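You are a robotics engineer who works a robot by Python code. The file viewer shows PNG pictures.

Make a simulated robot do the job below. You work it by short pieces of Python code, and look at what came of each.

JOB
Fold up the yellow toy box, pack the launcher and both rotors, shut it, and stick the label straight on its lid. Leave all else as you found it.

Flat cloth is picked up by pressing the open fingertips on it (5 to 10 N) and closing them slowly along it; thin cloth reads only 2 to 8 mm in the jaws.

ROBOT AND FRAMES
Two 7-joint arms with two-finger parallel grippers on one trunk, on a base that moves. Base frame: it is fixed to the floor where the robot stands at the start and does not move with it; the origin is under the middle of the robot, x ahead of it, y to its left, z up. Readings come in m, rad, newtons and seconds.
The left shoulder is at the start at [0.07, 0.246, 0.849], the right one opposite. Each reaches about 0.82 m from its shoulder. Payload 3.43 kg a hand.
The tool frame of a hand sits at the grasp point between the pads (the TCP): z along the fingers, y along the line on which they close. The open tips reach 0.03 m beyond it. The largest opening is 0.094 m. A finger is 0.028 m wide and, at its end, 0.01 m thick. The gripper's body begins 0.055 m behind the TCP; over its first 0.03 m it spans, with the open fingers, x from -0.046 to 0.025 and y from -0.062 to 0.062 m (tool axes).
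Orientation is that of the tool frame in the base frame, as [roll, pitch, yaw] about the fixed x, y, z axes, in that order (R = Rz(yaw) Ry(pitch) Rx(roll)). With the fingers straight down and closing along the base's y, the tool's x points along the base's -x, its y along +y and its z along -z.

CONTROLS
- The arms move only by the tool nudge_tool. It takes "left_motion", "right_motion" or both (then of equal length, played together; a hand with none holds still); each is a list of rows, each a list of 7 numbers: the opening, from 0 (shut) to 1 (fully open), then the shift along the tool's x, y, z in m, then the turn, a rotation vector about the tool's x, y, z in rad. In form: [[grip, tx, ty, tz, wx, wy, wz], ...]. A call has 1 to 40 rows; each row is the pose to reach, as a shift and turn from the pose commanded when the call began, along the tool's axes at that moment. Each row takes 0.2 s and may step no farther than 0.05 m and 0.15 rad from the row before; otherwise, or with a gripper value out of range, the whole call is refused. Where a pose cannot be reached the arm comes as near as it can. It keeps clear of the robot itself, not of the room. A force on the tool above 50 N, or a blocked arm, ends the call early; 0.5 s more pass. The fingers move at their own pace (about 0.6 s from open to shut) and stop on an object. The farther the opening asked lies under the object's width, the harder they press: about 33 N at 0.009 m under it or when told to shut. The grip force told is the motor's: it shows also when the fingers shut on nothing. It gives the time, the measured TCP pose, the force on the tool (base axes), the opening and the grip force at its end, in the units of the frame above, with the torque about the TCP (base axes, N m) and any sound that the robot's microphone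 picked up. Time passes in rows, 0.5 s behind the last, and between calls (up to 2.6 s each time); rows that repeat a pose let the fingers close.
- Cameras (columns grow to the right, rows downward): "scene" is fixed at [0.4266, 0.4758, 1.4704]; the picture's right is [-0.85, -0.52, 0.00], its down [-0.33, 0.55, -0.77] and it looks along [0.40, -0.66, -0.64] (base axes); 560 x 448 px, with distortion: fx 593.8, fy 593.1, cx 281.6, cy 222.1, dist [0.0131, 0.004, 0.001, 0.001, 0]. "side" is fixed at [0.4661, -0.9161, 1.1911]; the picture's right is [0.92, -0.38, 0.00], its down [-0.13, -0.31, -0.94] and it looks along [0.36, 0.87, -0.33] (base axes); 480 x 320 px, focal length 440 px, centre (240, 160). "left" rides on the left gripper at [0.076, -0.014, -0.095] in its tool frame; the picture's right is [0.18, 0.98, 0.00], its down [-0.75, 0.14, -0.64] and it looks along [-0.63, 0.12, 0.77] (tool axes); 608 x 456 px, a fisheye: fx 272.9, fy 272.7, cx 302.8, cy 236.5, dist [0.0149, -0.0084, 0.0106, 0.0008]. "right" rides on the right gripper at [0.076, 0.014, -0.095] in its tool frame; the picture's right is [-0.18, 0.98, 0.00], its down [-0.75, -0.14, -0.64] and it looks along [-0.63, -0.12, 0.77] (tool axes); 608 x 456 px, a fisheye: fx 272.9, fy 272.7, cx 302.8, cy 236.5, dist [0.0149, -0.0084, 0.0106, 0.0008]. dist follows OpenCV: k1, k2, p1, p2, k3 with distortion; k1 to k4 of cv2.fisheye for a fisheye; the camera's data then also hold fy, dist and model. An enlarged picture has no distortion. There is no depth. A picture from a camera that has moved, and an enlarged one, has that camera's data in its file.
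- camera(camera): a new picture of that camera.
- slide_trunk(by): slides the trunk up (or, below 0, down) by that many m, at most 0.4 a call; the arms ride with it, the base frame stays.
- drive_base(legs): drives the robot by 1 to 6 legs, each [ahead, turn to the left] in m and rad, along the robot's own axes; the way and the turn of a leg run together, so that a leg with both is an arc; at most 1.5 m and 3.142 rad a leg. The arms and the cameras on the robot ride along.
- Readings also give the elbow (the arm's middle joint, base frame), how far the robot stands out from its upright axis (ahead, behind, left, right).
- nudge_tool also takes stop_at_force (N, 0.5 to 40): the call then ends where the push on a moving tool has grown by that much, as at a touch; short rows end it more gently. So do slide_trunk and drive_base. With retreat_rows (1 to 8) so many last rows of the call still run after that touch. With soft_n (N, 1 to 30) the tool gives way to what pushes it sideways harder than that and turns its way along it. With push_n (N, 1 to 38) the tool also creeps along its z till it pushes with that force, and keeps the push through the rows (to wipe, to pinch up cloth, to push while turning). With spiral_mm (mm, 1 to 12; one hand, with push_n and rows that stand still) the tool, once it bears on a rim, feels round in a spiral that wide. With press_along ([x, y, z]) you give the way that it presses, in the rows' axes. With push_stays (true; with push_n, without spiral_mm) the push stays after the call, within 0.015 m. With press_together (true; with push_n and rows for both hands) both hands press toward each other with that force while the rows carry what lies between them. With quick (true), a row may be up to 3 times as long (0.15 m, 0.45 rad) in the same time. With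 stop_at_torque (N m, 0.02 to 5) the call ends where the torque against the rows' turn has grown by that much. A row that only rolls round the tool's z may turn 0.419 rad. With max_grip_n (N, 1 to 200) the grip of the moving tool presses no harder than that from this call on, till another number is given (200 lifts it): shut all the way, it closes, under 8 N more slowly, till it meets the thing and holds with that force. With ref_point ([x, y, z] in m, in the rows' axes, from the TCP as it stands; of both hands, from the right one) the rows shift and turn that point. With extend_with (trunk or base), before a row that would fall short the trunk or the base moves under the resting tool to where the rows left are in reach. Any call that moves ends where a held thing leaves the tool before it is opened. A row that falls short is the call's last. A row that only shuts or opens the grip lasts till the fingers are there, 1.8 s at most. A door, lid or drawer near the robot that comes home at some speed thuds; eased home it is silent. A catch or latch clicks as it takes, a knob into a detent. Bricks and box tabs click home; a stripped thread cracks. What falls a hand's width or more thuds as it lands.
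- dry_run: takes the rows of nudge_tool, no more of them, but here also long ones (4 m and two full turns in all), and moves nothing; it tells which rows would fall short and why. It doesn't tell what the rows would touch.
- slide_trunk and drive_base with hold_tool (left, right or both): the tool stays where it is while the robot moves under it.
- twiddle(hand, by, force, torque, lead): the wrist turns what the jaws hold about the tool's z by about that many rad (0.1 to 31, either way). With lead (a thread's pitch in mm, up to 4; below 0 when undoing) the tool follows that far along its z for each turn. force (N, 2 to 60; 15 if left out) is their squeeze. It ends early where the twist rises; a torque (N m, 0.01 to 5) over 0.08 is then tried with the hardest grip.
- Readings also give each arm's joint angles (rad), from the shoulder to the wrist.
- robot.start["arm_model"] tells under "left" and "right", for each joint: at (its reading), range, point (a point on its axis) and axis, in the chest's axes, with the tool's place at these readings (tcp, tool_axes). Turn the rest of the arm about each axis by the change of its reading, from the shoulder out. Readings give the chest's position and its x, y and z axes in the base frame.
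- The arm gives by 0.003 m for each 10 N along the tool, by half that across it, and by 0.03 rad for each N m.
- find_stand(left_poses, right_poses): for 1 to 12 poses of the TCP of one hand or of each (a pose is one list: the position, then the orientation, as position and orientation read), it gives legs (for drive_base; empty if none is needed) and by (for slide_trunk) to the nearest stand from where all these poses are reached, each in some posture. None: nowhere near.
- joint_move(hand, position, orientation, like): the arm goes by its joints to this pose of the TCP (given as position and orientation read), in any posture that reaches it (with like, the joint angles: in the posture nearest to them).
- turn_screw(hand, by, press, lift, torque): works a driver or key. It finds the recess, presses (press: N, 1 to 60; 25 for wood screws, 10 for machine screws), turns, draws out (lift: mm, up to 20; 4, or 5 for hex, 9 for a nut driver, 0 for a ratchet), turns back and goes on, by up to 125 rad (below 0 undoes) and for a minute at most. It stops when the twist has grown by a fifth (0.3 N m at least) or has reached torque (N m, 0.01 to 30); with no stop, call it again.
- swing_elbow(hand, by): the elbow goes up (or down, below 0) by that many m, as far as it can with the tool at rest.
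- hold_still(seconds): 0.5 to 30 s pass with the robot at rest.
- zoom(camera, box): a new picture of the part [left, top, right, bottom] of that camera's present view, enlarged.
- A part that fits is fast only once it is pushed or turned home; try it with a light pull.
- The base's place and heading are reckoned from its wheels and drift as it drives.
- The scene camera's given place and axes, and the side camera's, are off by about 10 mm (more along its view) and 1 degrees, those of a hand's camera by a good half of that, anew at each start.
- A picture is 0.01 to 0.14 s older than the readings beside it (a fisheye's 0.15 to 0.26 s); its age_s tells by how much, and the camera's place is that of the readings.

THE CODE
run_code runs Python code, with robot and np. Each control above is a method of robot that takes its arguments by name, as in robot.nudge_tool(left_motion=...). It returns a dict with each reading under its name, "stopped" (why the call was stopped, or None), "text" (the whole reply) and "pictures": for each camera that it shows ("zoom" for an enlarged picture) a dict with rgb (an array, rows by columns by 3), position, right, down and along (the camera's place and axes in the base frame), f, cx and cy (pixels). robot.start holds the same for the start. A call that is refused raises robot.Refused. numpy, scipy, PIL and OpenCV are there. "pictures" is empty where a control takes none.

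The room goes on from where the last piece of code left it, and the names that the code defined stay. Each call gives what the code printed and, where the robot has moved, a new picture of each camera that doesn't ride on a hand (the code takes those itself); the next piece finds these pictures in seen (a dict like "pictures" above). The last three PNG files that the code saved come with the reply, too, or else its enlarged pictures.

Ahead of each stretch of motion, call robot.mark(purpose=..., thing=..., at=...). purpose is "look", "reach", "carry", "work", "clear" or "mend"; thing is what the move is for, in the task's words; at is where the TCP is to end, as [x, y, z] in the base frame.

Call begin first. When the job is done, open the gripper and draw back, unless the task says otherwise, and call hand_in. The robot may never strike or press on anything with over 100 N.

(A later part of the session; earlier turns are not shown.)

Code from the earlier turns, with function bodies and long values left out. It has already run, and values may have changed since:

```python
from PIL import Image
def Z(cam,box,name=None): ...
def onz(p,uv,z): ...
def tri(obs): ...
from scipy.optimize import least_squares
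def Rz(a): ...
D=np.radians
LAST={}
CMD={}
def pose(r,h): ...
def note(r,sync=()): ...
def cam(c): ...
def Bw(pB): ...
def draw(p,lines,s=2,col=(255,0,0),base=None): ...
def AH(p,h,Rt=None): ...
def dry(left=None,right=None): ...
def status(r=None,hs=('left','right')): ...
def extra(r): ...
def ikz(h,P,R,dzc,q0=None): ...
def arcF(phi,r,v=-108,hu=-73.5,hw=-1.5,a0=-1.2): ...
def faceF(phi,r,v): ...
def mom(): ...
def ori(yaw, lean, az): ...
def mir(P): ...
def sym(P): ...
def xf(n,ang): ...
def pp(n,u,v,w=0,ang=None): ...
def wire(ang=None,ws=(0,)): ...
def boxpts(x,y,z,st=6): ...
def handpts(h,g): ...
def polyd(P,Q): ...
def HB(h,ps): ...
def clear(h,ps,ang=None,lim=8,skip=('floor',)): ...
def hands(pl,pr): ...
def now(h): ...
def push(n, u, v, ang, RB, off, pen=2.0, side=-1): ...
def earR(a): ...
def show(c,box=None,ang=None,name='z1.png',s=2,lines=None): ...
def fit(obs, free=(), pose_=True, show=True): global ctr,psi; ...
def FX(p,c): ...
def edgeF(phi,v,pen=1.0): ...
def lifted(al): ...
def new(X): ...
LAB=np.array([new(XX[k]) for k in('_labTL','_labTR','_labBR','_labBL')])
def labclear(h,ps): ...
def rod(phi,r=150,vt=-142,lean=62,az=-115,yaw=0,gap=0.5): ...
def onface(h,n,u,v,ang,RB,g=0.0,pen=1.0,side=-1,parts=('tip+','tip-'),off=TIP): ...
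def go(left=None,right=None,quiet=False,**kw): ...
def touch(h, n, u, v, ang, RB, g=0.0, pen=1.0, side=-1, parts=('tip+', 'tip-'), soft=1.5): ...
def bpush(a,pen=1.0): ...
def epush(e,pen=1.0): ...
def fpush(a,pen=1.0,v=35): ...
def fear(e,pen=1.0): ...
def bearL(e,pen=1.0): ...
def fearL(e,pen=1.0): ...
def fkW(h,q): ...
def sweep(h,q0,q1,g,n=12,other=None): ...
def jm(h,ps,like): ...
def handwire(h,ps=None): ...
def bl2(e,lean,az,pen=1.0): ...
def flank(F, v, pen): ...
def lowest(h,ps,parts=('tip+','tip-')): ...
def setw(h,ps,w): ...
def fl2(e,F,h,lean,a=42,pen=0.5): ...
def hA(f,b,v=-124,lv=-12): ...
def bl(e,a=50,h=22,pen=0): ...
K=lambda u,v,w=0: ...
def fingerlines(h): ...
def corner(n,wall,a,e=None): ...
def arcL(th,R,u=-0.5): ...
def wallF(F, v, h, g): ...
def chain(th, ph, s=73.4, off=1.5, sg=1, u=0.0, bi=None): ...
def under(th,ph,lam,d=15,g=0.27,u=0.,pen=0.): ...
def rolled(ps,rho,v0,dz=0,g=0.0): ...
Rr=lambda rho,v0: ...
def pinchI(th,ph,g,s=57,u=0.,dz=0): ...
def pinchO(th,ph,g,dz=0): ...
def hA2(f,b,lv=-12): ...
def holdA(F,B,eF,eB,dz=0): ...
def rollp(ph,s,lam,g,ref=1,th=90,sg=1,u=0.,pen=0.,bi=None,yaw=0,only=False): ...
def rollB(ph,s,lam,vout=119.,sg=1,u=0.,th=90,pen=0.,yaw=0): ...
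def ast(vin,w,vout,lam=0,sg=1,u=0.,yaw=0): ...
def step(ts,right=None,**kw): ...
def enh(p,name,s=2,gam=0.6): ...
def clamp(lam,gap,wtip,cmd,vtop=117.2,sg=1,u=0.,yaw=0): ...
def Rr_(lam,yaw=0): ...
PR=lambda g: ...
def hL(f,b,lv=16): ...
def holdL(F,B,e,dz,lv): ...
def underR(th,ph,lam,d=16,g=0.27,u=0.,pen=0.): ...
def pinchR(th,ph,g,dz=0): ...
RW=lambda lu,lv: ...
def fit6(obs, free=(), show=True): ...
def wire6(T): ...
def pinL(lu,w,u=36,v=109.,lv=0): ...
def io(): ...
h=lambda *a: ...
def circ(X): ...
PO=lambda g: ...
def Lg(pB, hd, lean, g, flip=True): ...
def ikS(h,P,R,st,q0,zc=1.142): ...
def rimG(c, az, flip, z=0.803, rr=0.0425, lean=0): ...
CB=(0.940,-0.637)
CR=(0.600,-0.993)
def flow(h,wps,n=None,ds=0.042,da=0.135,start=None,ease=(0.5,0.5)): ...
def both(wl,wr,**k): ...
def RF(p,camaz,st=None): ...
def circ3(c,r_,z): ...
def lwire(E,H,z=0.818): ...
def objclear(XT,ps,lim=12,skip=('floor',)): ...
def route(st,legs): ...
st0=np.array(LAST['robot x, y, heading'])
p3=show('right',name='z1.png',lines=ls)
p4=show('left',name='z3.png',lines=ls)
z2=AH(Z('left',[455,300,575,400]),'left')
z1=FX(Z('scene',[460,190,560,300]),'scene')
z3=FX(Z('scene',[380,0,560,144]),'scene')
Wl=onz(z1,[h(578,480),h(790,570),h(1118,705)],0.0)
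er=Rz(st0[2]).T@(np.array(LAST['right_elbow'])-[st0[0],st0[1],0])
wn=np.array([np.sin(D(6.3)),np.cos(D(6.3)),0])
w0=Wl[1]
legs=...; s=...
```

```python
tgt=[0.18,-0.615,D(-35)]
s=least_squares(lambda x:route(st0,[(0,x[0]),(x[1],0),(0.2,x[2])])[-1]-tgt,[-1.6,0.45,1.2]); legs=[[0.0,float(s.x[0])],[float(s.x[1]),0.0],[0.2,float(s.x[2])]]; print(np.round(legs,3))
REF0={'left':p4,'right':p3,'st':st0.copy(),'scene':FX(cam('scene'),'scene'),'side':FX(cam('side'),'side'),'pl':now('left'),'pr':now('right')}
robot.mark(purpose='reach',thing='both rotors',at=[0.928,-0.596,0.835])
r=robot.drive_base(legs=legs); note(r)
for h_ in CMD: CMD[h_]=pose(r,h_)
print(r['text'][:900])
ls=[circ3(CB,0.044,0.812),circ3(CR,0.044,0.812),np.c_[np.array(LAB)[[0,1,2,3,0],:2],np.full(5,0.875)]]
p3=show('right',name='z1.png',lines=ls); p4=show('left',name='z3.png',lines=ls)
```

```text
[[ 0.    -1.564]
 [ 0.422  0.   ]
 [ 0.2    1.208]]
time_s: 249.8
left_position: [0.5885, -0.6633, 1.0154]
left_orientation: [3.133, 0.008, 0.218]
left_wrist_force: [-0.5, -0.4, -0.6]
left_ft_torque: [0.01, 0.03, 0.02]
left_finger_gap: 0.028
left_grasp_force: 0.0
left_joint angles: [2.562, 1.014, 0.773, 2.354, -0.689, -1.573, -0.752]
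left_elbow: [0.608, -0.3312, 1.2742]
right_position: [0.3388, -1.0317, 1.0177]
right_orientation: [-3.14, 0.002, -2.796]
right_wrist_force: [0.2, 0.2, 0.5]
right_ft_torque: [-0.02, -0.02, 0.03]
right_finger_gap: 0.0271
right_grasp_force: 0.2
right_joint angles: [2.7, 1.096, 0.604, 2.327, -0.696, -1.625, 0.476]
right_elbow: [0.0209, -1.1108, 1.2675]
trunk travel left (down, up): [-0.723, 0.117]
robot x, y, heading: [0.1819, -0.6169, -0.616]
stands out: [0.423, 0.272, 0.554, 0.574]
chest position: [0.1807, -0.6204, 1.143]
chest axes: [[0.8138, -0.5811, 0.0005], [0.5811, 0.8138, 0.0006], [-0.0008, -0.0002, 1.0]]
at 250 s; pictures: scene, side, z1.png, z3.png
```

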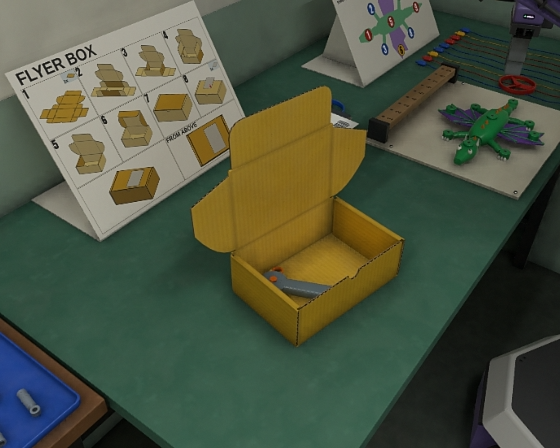

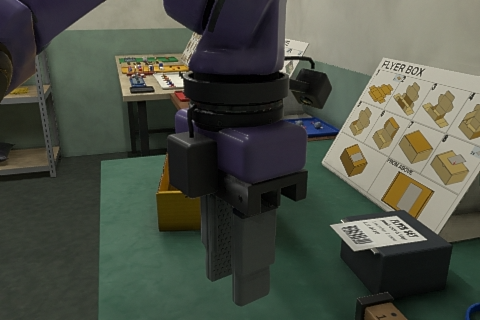

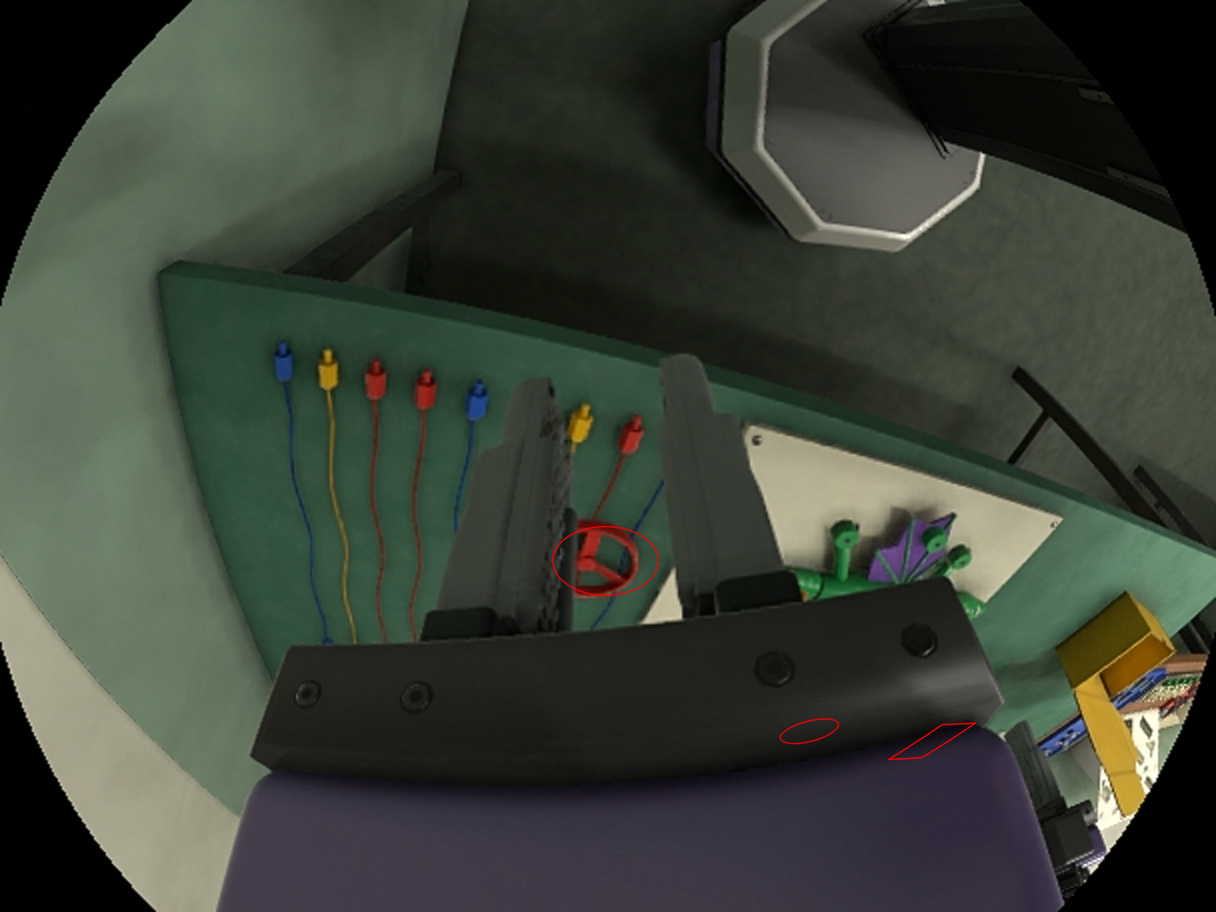

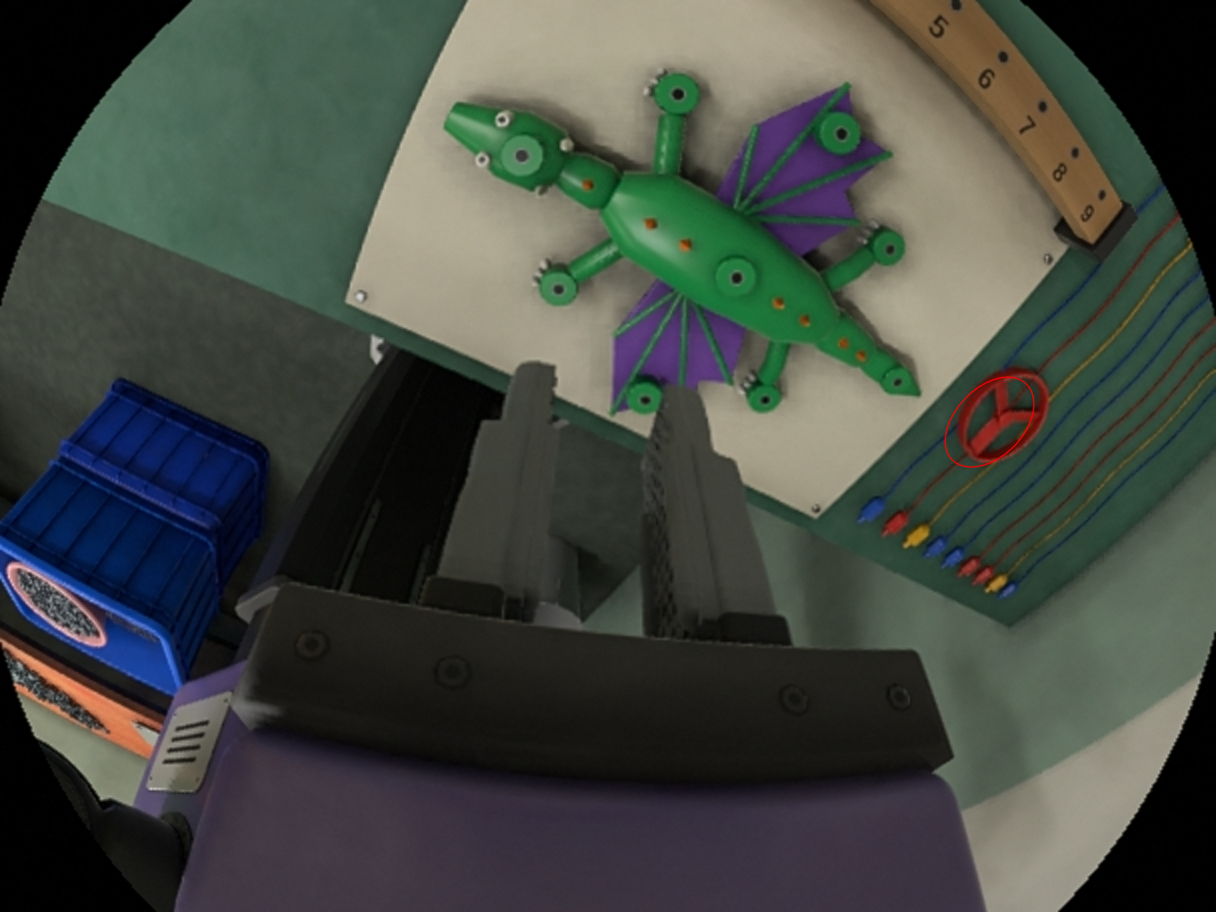

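```python
print('screws old',onz(REF0['right'],[h(345,67),h(224,407)],0.808).round(4))
print('screws new',onz(p4,[h(361,296),h(816,509),h(1048,259)],0.808).round(4),onz(p3,[h(1054,524),h(757,441)],0.808).round(4))
print('red',tri([(p4,h(1003,416)),(p3,h(587,562))]),onz(p4,[h(1003,416)],0.812),onz(p3,[h(587,562)],0.812))
z1=AH(Z('left',[450,160,550,260]),'left'); Image.fromarray(draw(z1,[])).save('z1.png')
z2=FX(Z('scene',[300,80,380,144]),'scene'); Image.fromarray(draw(z2,[circ3(CB,0.044,0.812)])).save('z2.png')
```

```text
screws old [[ 0.4873 -0.5331  0.808 ]
 [ 0.7507 -0.5628  0.808 ]]
screws new [[ 0.505  -0.5386  0.808 ]
 [ 0.4631 -0.9057  0.808 ]
 [ 0.7268 -0.9368  0.808 ]] [[ 0.4991 -0.5418  0.808 ]
 [ 0.4603 -0.9079  0.808 ]]
red (array([ 0.6099, -1.0075,  0.8041]), [0.0001, 0.0001]) [[ 0.6114 -0.9978  0.812 ]] [[ 0.6007 -1.0085  0.812 ]]
at 250 s; pictures: z1.png, z2.png
```

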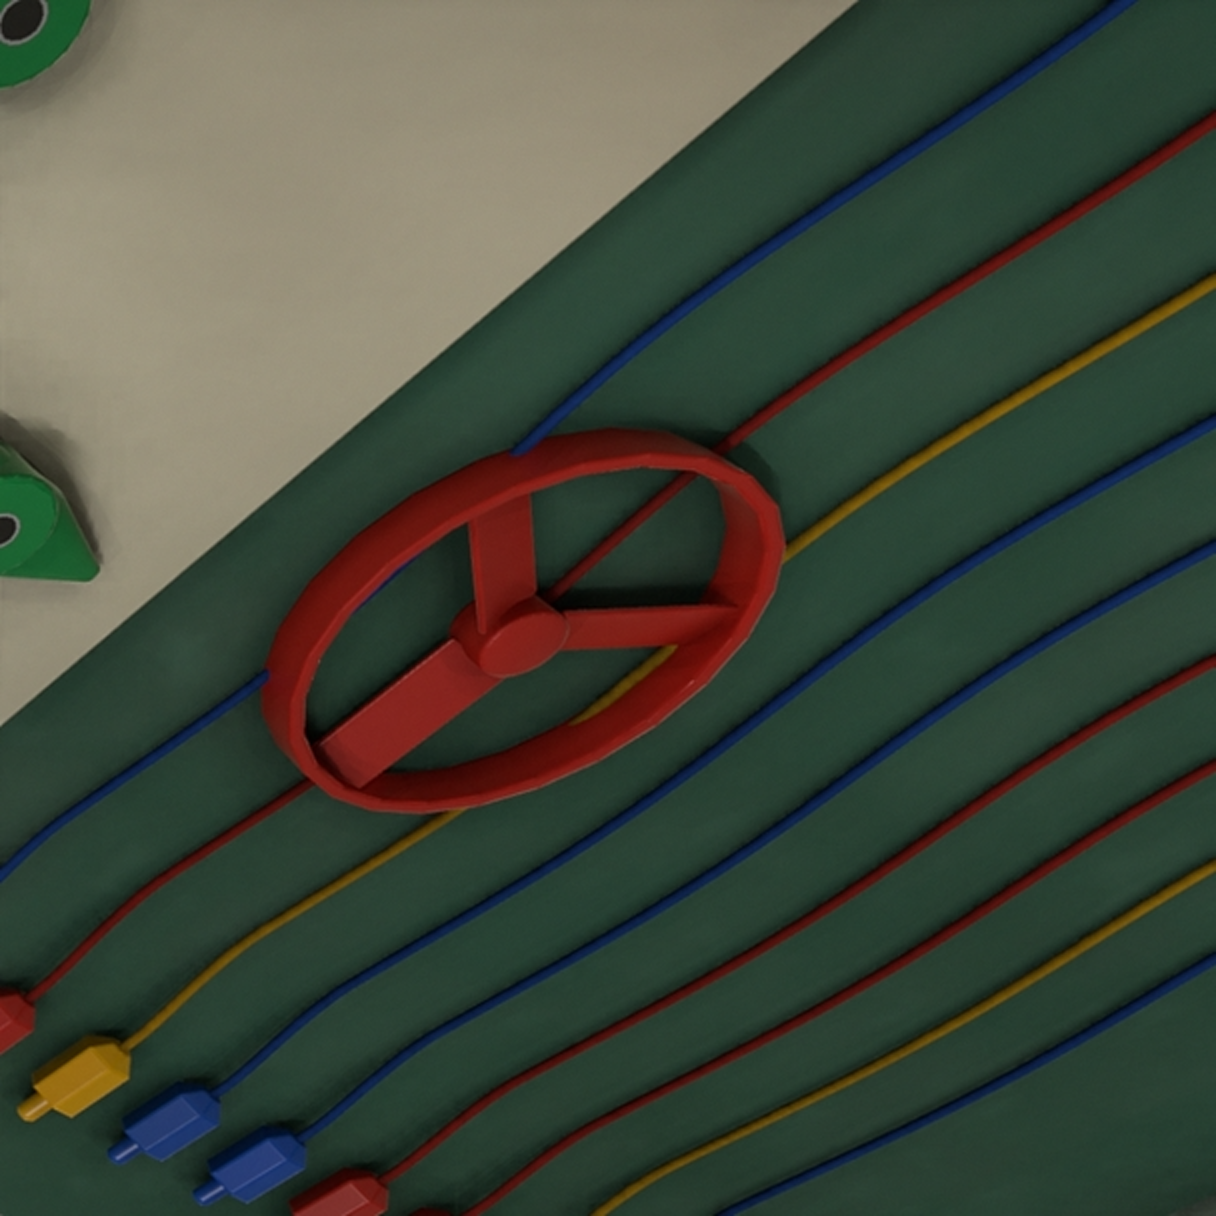

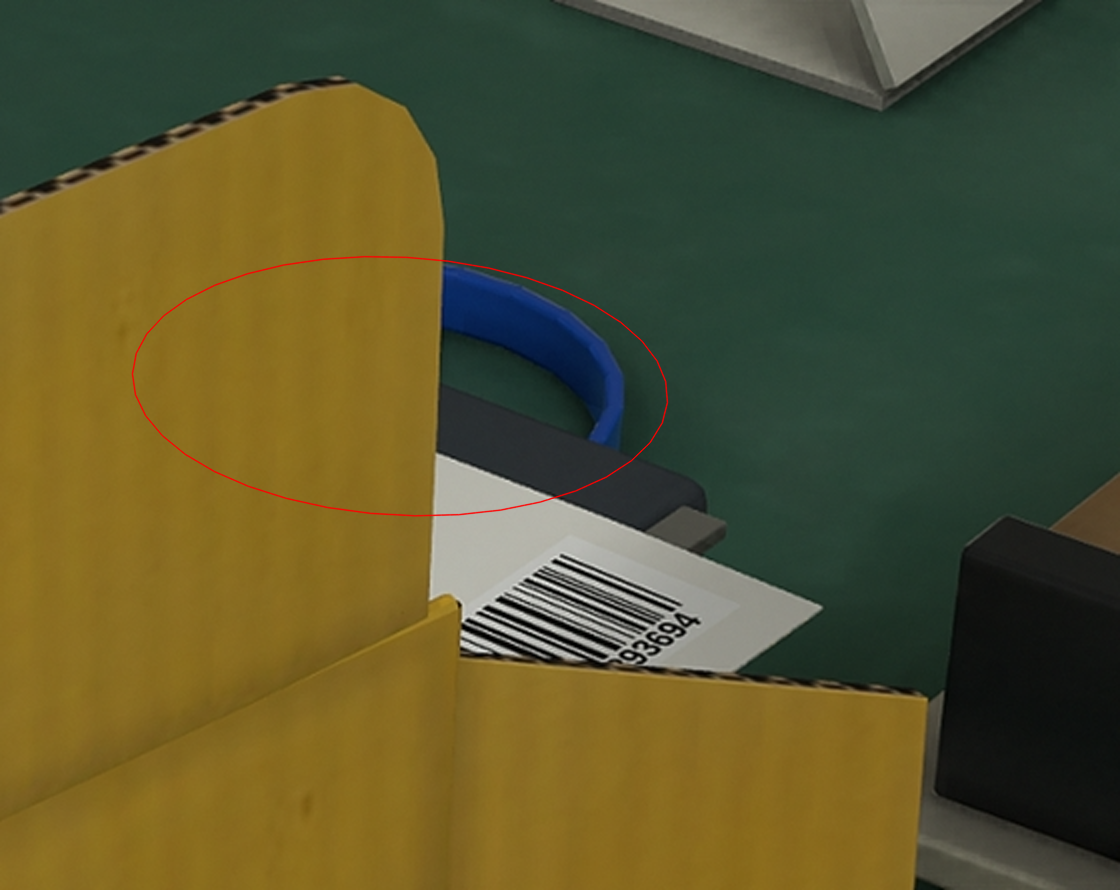

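```python
CB=np.array([0.956,-0.641]); CR=np.array([0.607,-1.004]); g=0.27
wl=[(*rimG(CB+[-0.09,-0.012],106,1,z=0.925),g),(*rimG(CB+[0,-0.003],106,1,z=0.852),g,0.028)]
wr=[(*rimG(CR+[-0.05,-0.01],123,0,z=0.91),g),(*rimG(CR,123,0,z=0.85),g,0.028)]
pl,pr=both(wl,wr); t_=dry(pl,pr)
for a in pl: print(a[0].round(3))
if 'every row' in t_: r=go(pl,pr)
ls=[circ3(CB,0.044,0.812),circ3(CR,0.044,0.812)]
p3=show('right',name='z1.png',lines=ls); p4=show('left',name='z3.png',lines=ls)
```

```text
DRY 12 every row is in reach
[ 0.613 -0.658  1.013]
[ 0.661 -0.648  1.007]
[ 0.705 -0.638  1.   ]
[ 0.746 -0.63   0.991]
[ 0.784 -0.623  0.981]
[ 0.817 -0.617  0.97 ]
[ 0.847 -0.613  0.958]
[ 0.874 -0.61   0.945]
[ 0.898 -0.607  0.929]
[ 0.919 -0.605  0.912]
[ 0.937 -0.603  0.892]
[ 0.944 -0.603  0.882]
 >> None | stops so far: 1, the hardest at 54 N
 l tcp [ 379.3 -370.4   79. ] err [ 0.2  0.5 -0.2] 0.005 F [ 0.  -0.6  0.2] T [-0.02 -0.01  0.  ] gap 0.0252 0.1 q [ 1.8  0.8  0.8  0.9 -0.6 -1.4 -1.8]
 r tcp [ 156.2 -829.8   76.5] err [ 2.4  2.1 -0.7] 0.005 F [-0.1 -0.   0.5] T [ 0.01 -0.04  0.03] gap 0.0264 0.0 q [ 1.9  0.2  0.9  1.4 -0.8 -1.3  0.2]
at 253 s; pictures: scene, side, z1.png, z3.png
```

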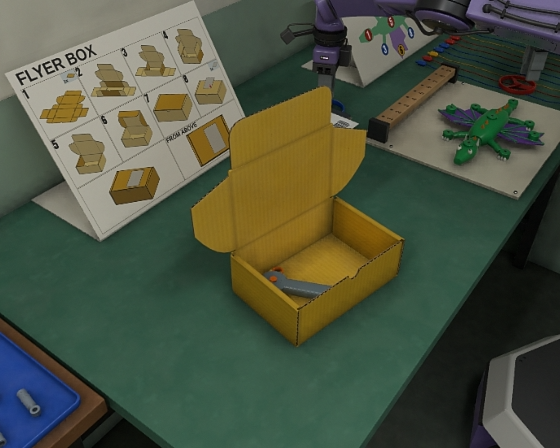

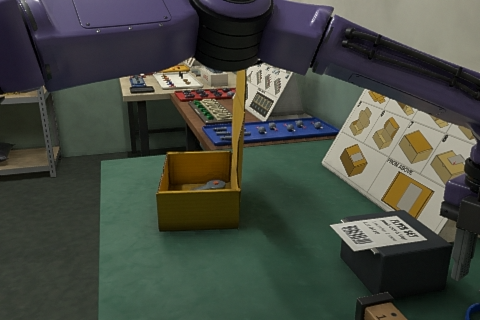

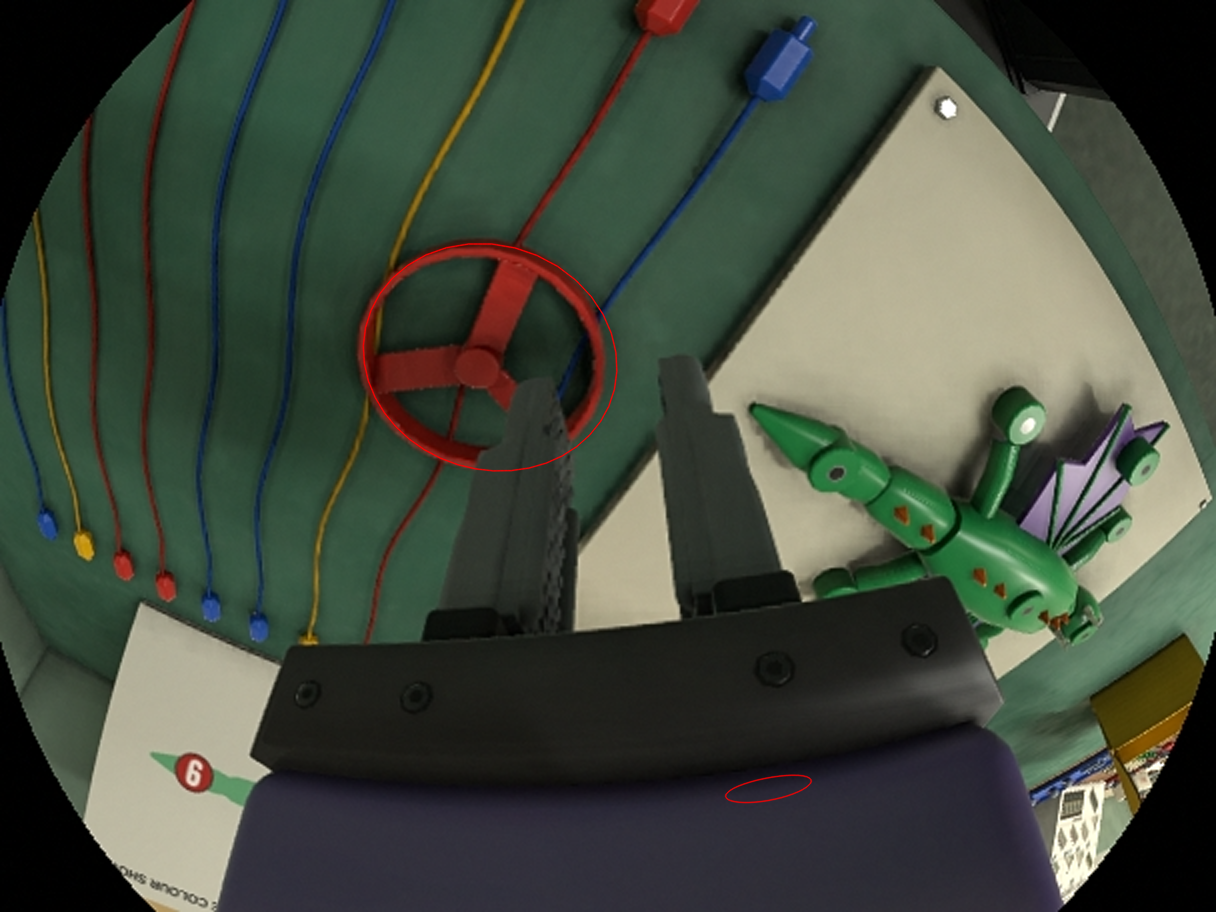

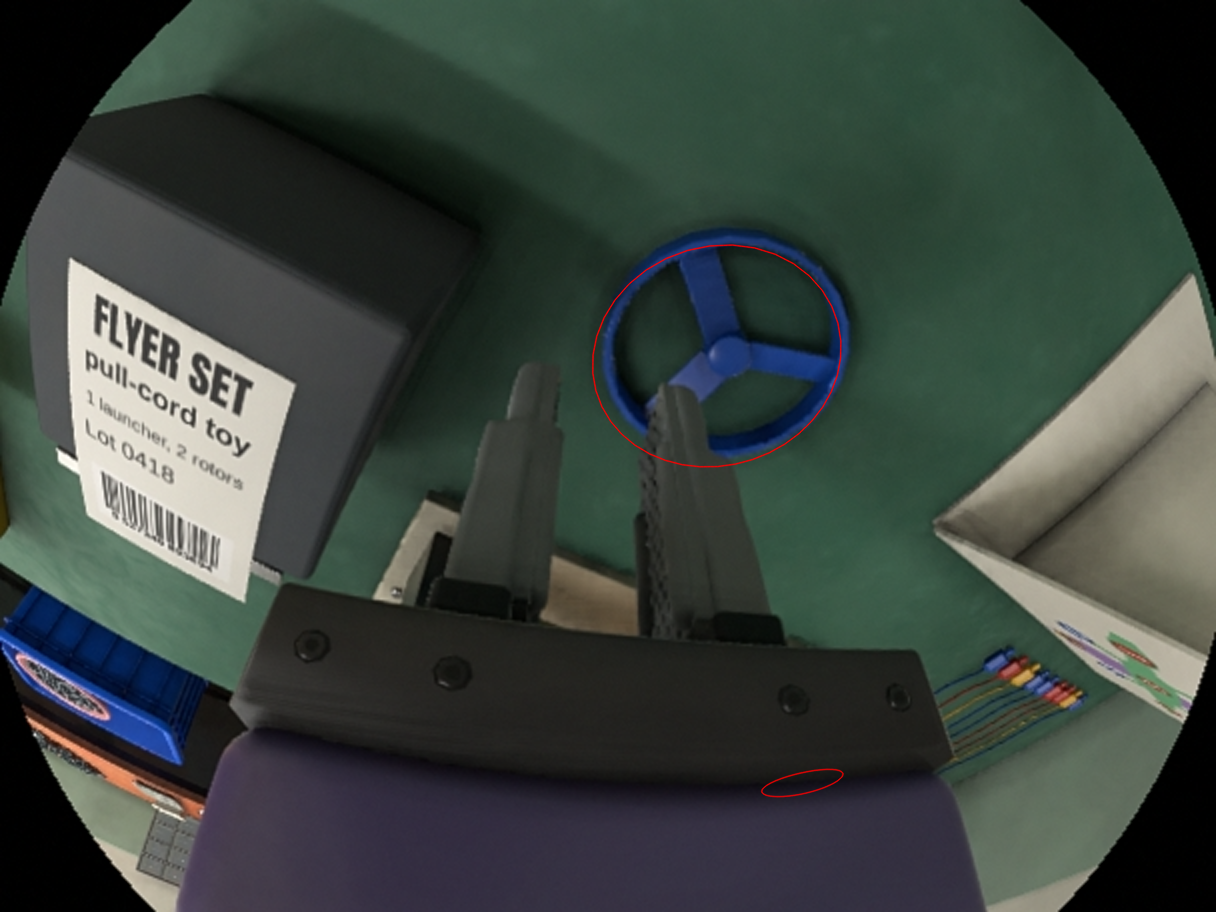

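```python
cb=onz(p4,[h(729,354)],0.812)[0]; cr=onz(p3,[h(477,367)],0.812)[0]
print(cb.round(4),circ(onz(p4,[h(603,350),h(640,268),h(730,230),h(810,262),h(846,330),h(820,415),h(740,456),h(625,415)],0.812)))
print(cr.round(4),circ(onz(p3,[h(359,350),h(395,270),h(480,244),h(570,280),h(604,365),h(585,425),h(470,467),h(390,430)],0.812)))
print([np.degrees(np.arctan2(*(e-cb)[1::-1])).round(0) for e in onz(p4,[h(698,256),h(832,368),h(668,402)],0.807)],[np.degrees(np.arctan2(*(e-cr)[1::-1])).round(0) for e in onz(p3,[h(519,265),h(378,375)],0.807)])
print('board edge',onz(p3,[h(925,70),h(710,372),h(582,545)],0.80).round(3),'disp',onz(p4,[h(480,232)],0.80).round(3),onz(p4,[h(408,335),h(310,577)],0.875).round(3))
print('label',onz(p4,[h(70,258),h(296,384),h(244,602),h(86,513)],0.875).round(4)); LABV=(p4,now('left'))
```

```text
[ 0.9621 -0.6404  0.812 ] (array([ 0.9611, -0.6414]), 0.0436)
[ 0.6069 -1.0072  0.812 ] (array([ 0.6077, -1.0071]), 0.0435)
[np.float64(48.0), np.float64(-72.0), np.float64(167.0)] [np.float64(176.0), np.float64(-62.0)]
board edge [[ 0.455 -0.915  0.8  ]
 [ 0.585 -0.929  0.8  ]
 [ 0.687 -0.94   0.8  ]] disp [[ 0.96  -0.549  0.8  ]] [[ 0.959 -0.549  0.875]
 [ 0.86  -0.537  0.875]]
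label [[ 0.9461 -0.4516  0.875 ]
 [ 0.9353 -0.5261  0.875 ]
 [ 0.8257 -0.5101  0.875 ]
 [ 0.8373 -0.4362  0.875 ]]
at 253 s; pictures: none, as the robot has not moved
```

```python
CB=np.array([0.9613,-0.6412]); CR=np.array([0.6072,-1.0072]); g=0.2
er_=pose(LAST,'right')[0]-CMD['right'][0]; er_[2]=0
wl=[(*rimG(CB,107,1,z=0.828,rr=0.0412),g),(*rimG(CB,107,1,z=0.8045,rr=0.0412),g,0.011)]
wr=[(*rimG(CR-0.6*er_[:2],117,0,z=0.828,rr=0.0412),g),(*rimG(CR-0.6*er_[:2],117,0,z=0.8055,rr=0.0412),g,0.011)]
pl,pr=both(wl,wr,ds=0.018,ease=(0.7,0.4))
r=go(pl,pr)
for h_,c in(('left',CB),('right',CR)):
    P,R=pose(LAST,h_); X=P+R[:,2]*0.03; print(h_,X.round(4),np.linalg.norm(X[:2]-c).round(4))
if not r['stopped'] and max(LAST['left_wrist_force'][2],LAST['right_wrist_force'][2])<3:
    r=go([(*pl[-1][:2],0.0)]*2,[(*pr[-1][:2],0.0)]*2)
ls=[circ3(CB,0.0436,0.812),circ3(CR,0.0436,0.812)]
p3=show('right',name='z1.png',lines=ls); p4=show('left',name='z3.png',lines=ls)
```

```text
>> None | stops so far: 1, the hardest at 54 N
 l tcp [ 382.1 -367.4   31.8] err [-1.3  0.7  0.1] 0.006 F [ 0.3 -0.1  0.2] T [-0.02  0.   -0.01] gap 0.0188 0.0 q [ 1.7  0.7  0.8  0.8 -0.6 -1.4 -1.9]
 r tcp [ 158.6 -832.4   31.9] err [ 1.2  1.3 -0.8] 0.003 F [ 0.3 -0.1 -0.3] T [0.02 0.02 0.  ] gap 0.0188 0.1 q [ 1.8  0.2  0.9  1.4 -0.8 -1.2  0.2]
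left [ 0.9481 -0.6008  0.8046] 0.0425
right [ 0.5883 -0.9704  0.8047] 0.0414
 >> None | stops so far: 1, the hardest at 54 N
 l tcp [ 384.4 -369.6   32. ] err [ 1.  -1.6  0.3] 0.005 F [-0.4  0.3  0. ] T [0.   0.   0.01] gap 0.0034 33.2 q [ 1.7  0.7  0.8  0.8 -0.6 -1.4 -1.9]
 r tcp [ 158.9 -832.5   31.6] err [ 1.4  1.3 -1.1] 0.003 F [ 0.6  0.  -0.7] T [-0.    0.01 -0.01] gap 0.0037 32.7 q [ 1.8  0.2  0.9  1.4 -0.8 -1.2  0.2]
at 255 s; pictures: scene, side, z1.png, z3.png
```

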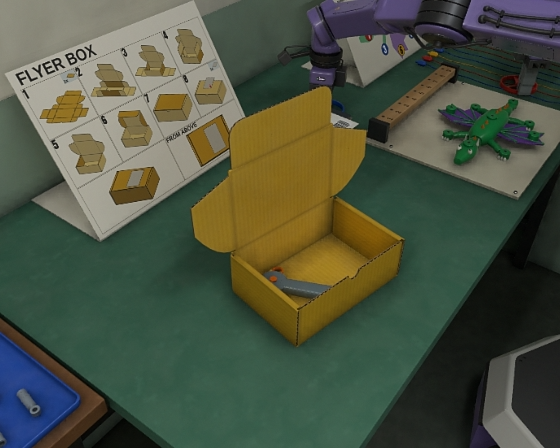

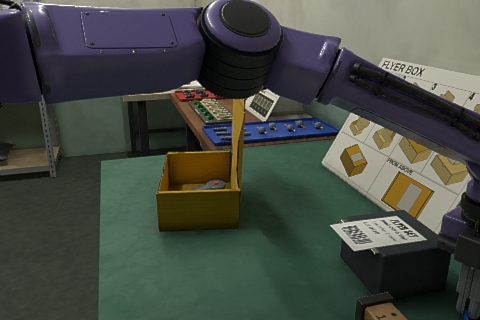

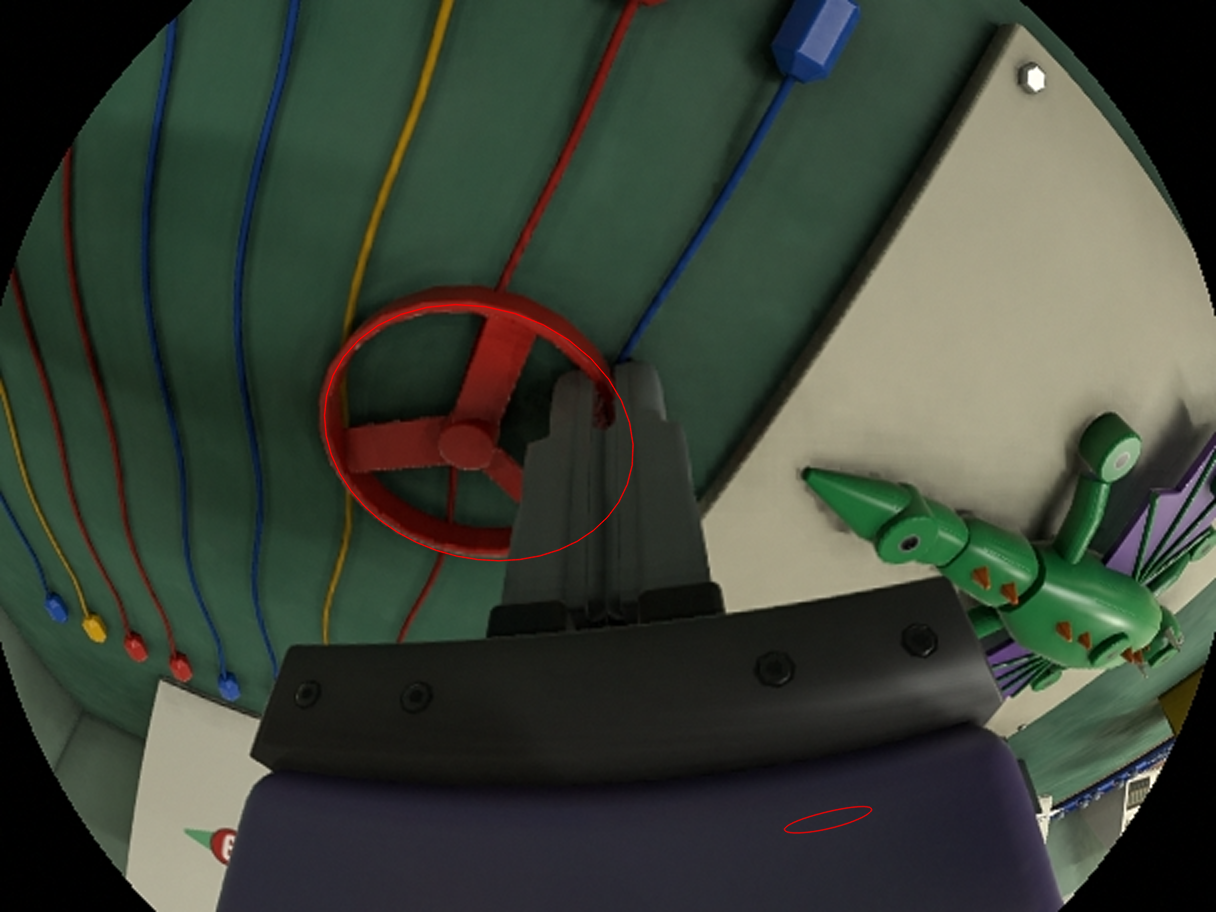

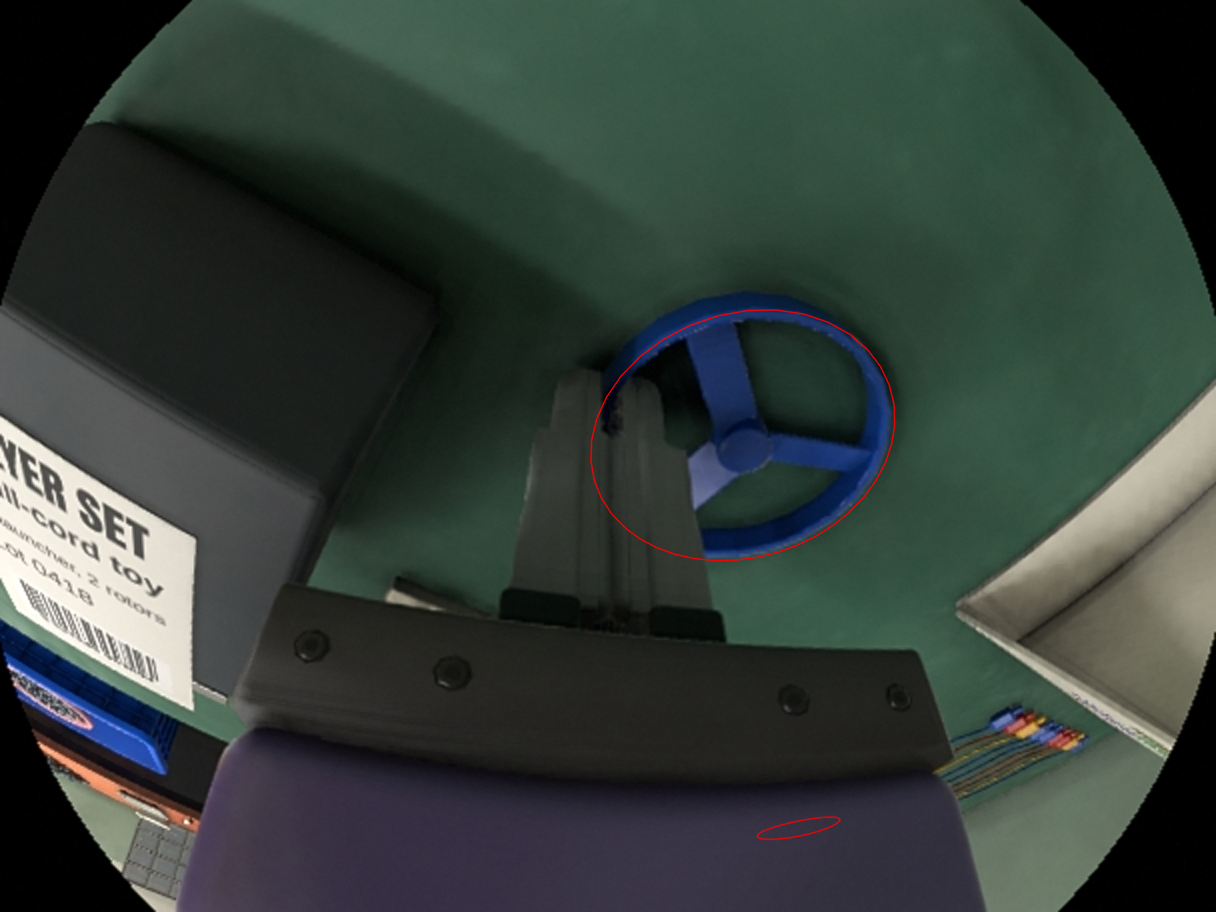

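```python
HT={h_:(np.r_[c,0.800]-pose(LAST,h_)[0])@pose(LAST,h_)[1] for h_,c in(('left',CB),('right',CR))}; print(HT)
wl=[(CMD['left'][0]+[0,-0.004,0.05],CMD['left'][1],0.0)]; wr=[(CMD['right'][0]+[0,0,0.05],CMD['right'][1],0.0)]
pl,pr=both(wl,wr,ds=0.018,ease=(0.35,0.8))
robot.mark(purpose='carry',thing='both rotors to the yellow toy box',at=Bw((5,-6,36)).tolist())
r=go(pl,pr)
p3=show('right',name='z1.png',lines=[]); p4=show('left',name='z3.png',lines=[])
```

```text
{'left': array([0.0002, 0.0393, 0.0348]), 'right': array([ 0.0001, -0.0412,  0.0344])}
 >> None | stops so far: 1, the hardest at 54 N
 l tcp [ 383.1 -371.9   82.1] err [-1.6 -0.   0.4] 0.006 F [-0.2  0.2 -0.2] T [ 0.03 -0.01  0.03] gap 0.0034 32.9 q [ 1.8  0.7  0.8  0.9 -0.6 -1.5 -1.8]
 r tcp [ 159.2 -832.1   81.9] err [ 1.8  1.6 -0.8] 0.003 F [-0.4  0.3 -0.2] T [-0.03  0.04 -0.02] gap 0.0037 33.1 q [ 1.9  0.2  0.9  1.4 -0.7 -1.3  0.2]
at 257 s; pictures: scene, side, z1.png, z3.png
```

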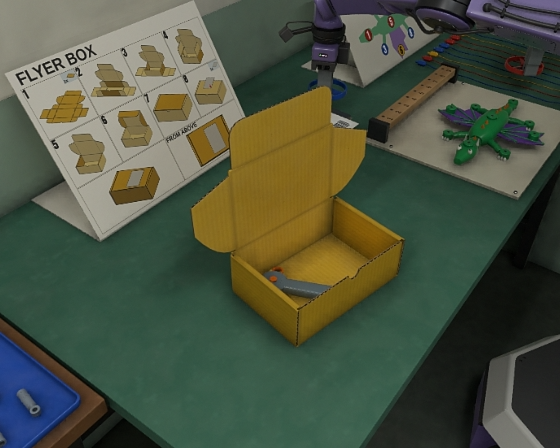

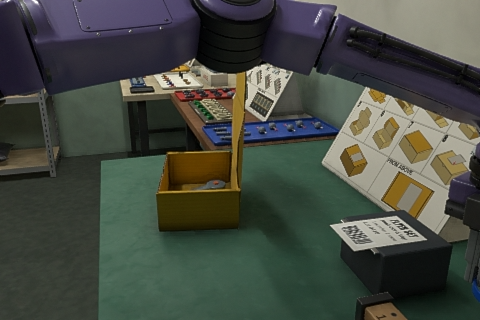

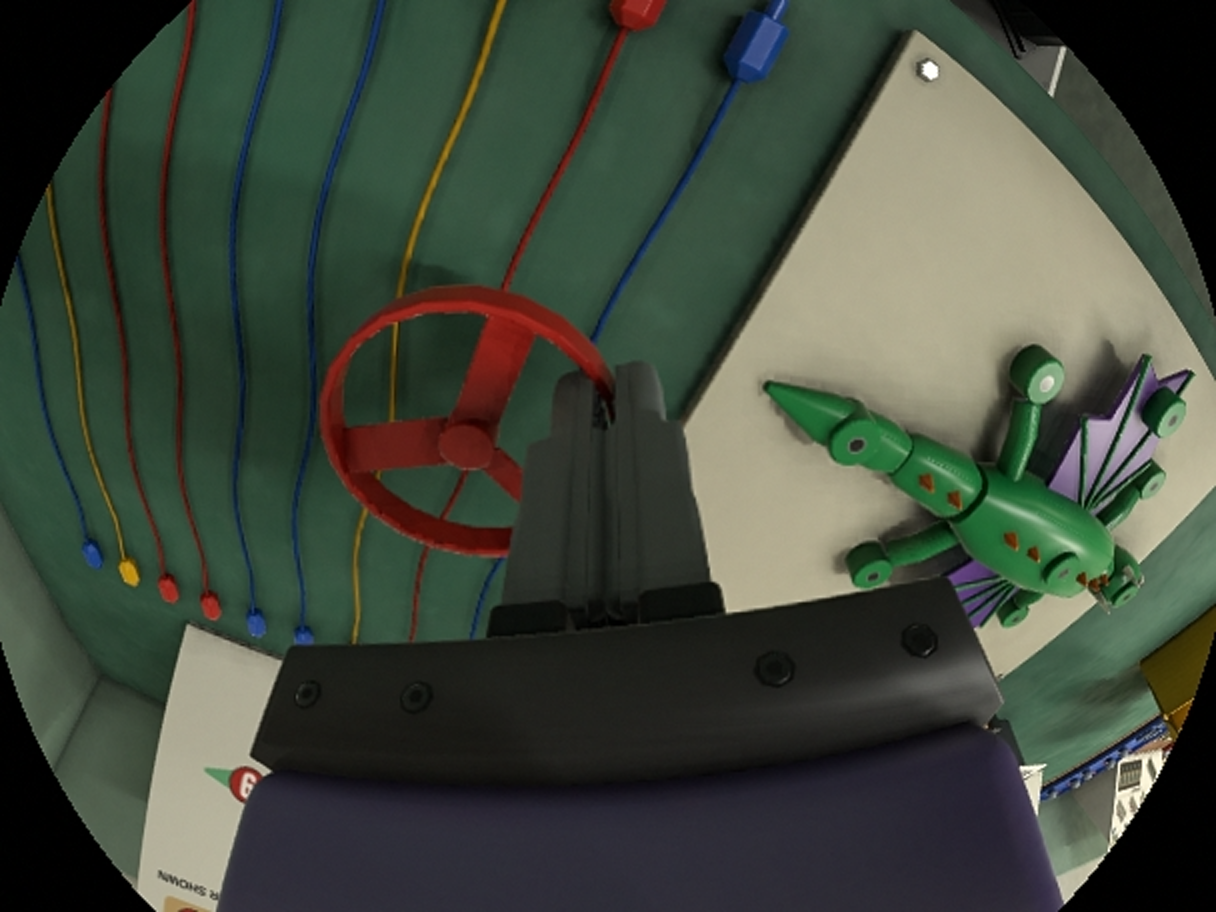

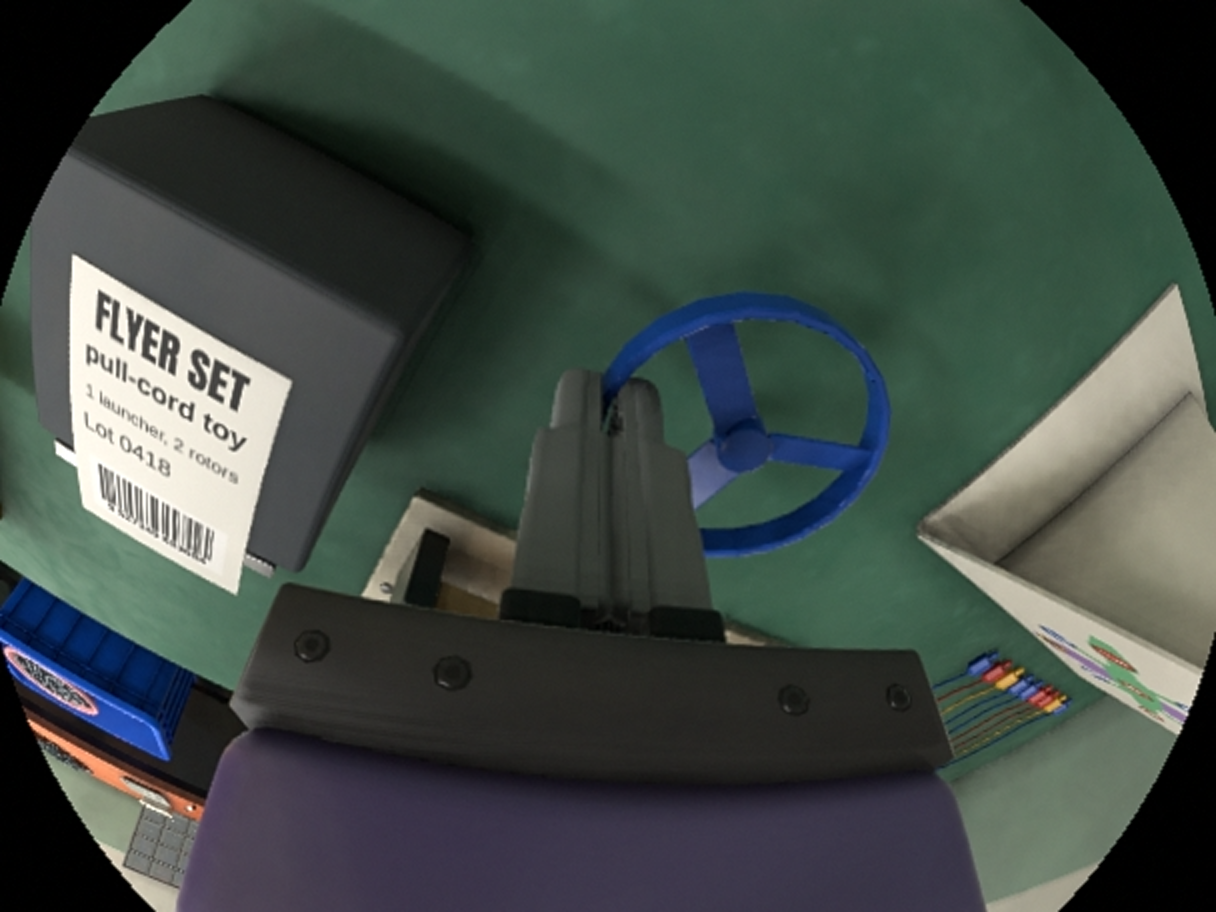

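```python
wl=[(CMD['left'][0]+[-0.05,-0.012,0.07],CMD['left'][1],0.0),(*RF((0.36,0.2,1.02),50),0.0)]
wr=[(CMD['right'][0]+[-0.03,-0.005,0.05],CMD['right'][1],0.0),(*RF((0.37,-0.24,1.02),-125),0.0)]
pl,pr=both(wl,wr,ease=(0.8,0.5)); t_=dry(pl,pr)
print([a[0].round(3) for a in pl[:5]])
if 'every row' in t_:
    r=go(pl,pr)
    if not r['stopped']:
        st1=np.array(LAST['robot x, y, heading'])
        s=least_squares(lambda x:route(st1,[(-0.2,x[0]),(x[1],0),(0,x[2])])[-1]-[0.222,-0.036,-0.265],[-1.2,-0.42,1.56]); legs=[[-0.2,float(s.x[0])],[float(s.x[1]),0.0],[0.0,float(s.x[2])]]; print(np.round(legs,3))
        r=robot.drive_base(legs=legs); note(r)
        for h_ in CMD: CMD[h_]=pose(r,h_)
        print(r['stopped'],r['robot x, y, heading']); extra(r); status()
p3=show('right',name='z1.png'); p4=show('left',name='z3.png')
```

```text
DRY 11 every row is in reach
[array([ 0.933, -0.61 ,  0.915]), array([ 0.91 , -0.616,  0.946]), array([ 0.883, -0.621,  0.963]), array([ 0.853, -0.626,  0.976]), array([ 0.821, -0.632,  0.988])]
 >> None | stops so far: 1, the hardest at 54 N
 l tcp [  64.2 -538.2  216. ] err [ 1.1  0.6 -1.2] 0.008 F [ 0.7 -0.2  0.1] T [ 0.02 -0.    0.02] gap 0.0036 33.0 q [ 2.6  1.   0.7  2.3 -0.7 -1.6 -0.7]
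 r tcp [ -50.9 -961.8  215.8] err [ 3.   1.3 -1.4] 0.001 F [1.  1.5 0.1] T [ 0.04  0.01 -0.04] gap 0.0037 32.8 q [ 2.7  1.1  0.6  2.3 -0.7 -1.6  0.5]
[[-0.2   -1.208]
 [-0.418  0.   ]
 [ 0.     1.559]]
None [0.2152, -0.031, -0.248]
 >> None | stops so far: 1, the hardest at 54 N
 l tcp [-157.3  173.2  216.4] err [0. 0. 0.] 0.0 F [ 0.8  0.2 -1. ] T [-0.02  0.03 -0.02] gap 0.0035 32.8 q [ 2.6  1.   0.7  2.4 -0.7 -1.6 -0.7]
 r tcp [-107.3 -265.   216.2] err [0. 0. 0.] 0.0 F [-0.1 -0.6 -0.1] T [-0.01  0.03  0.  ] gap 0.0038 33.0 q [ 2.7  1.1  0.6  2.3 -0.7 -1.6  0.5]
at 269 s; pictures: scene, side, z1.png, z3.png
```

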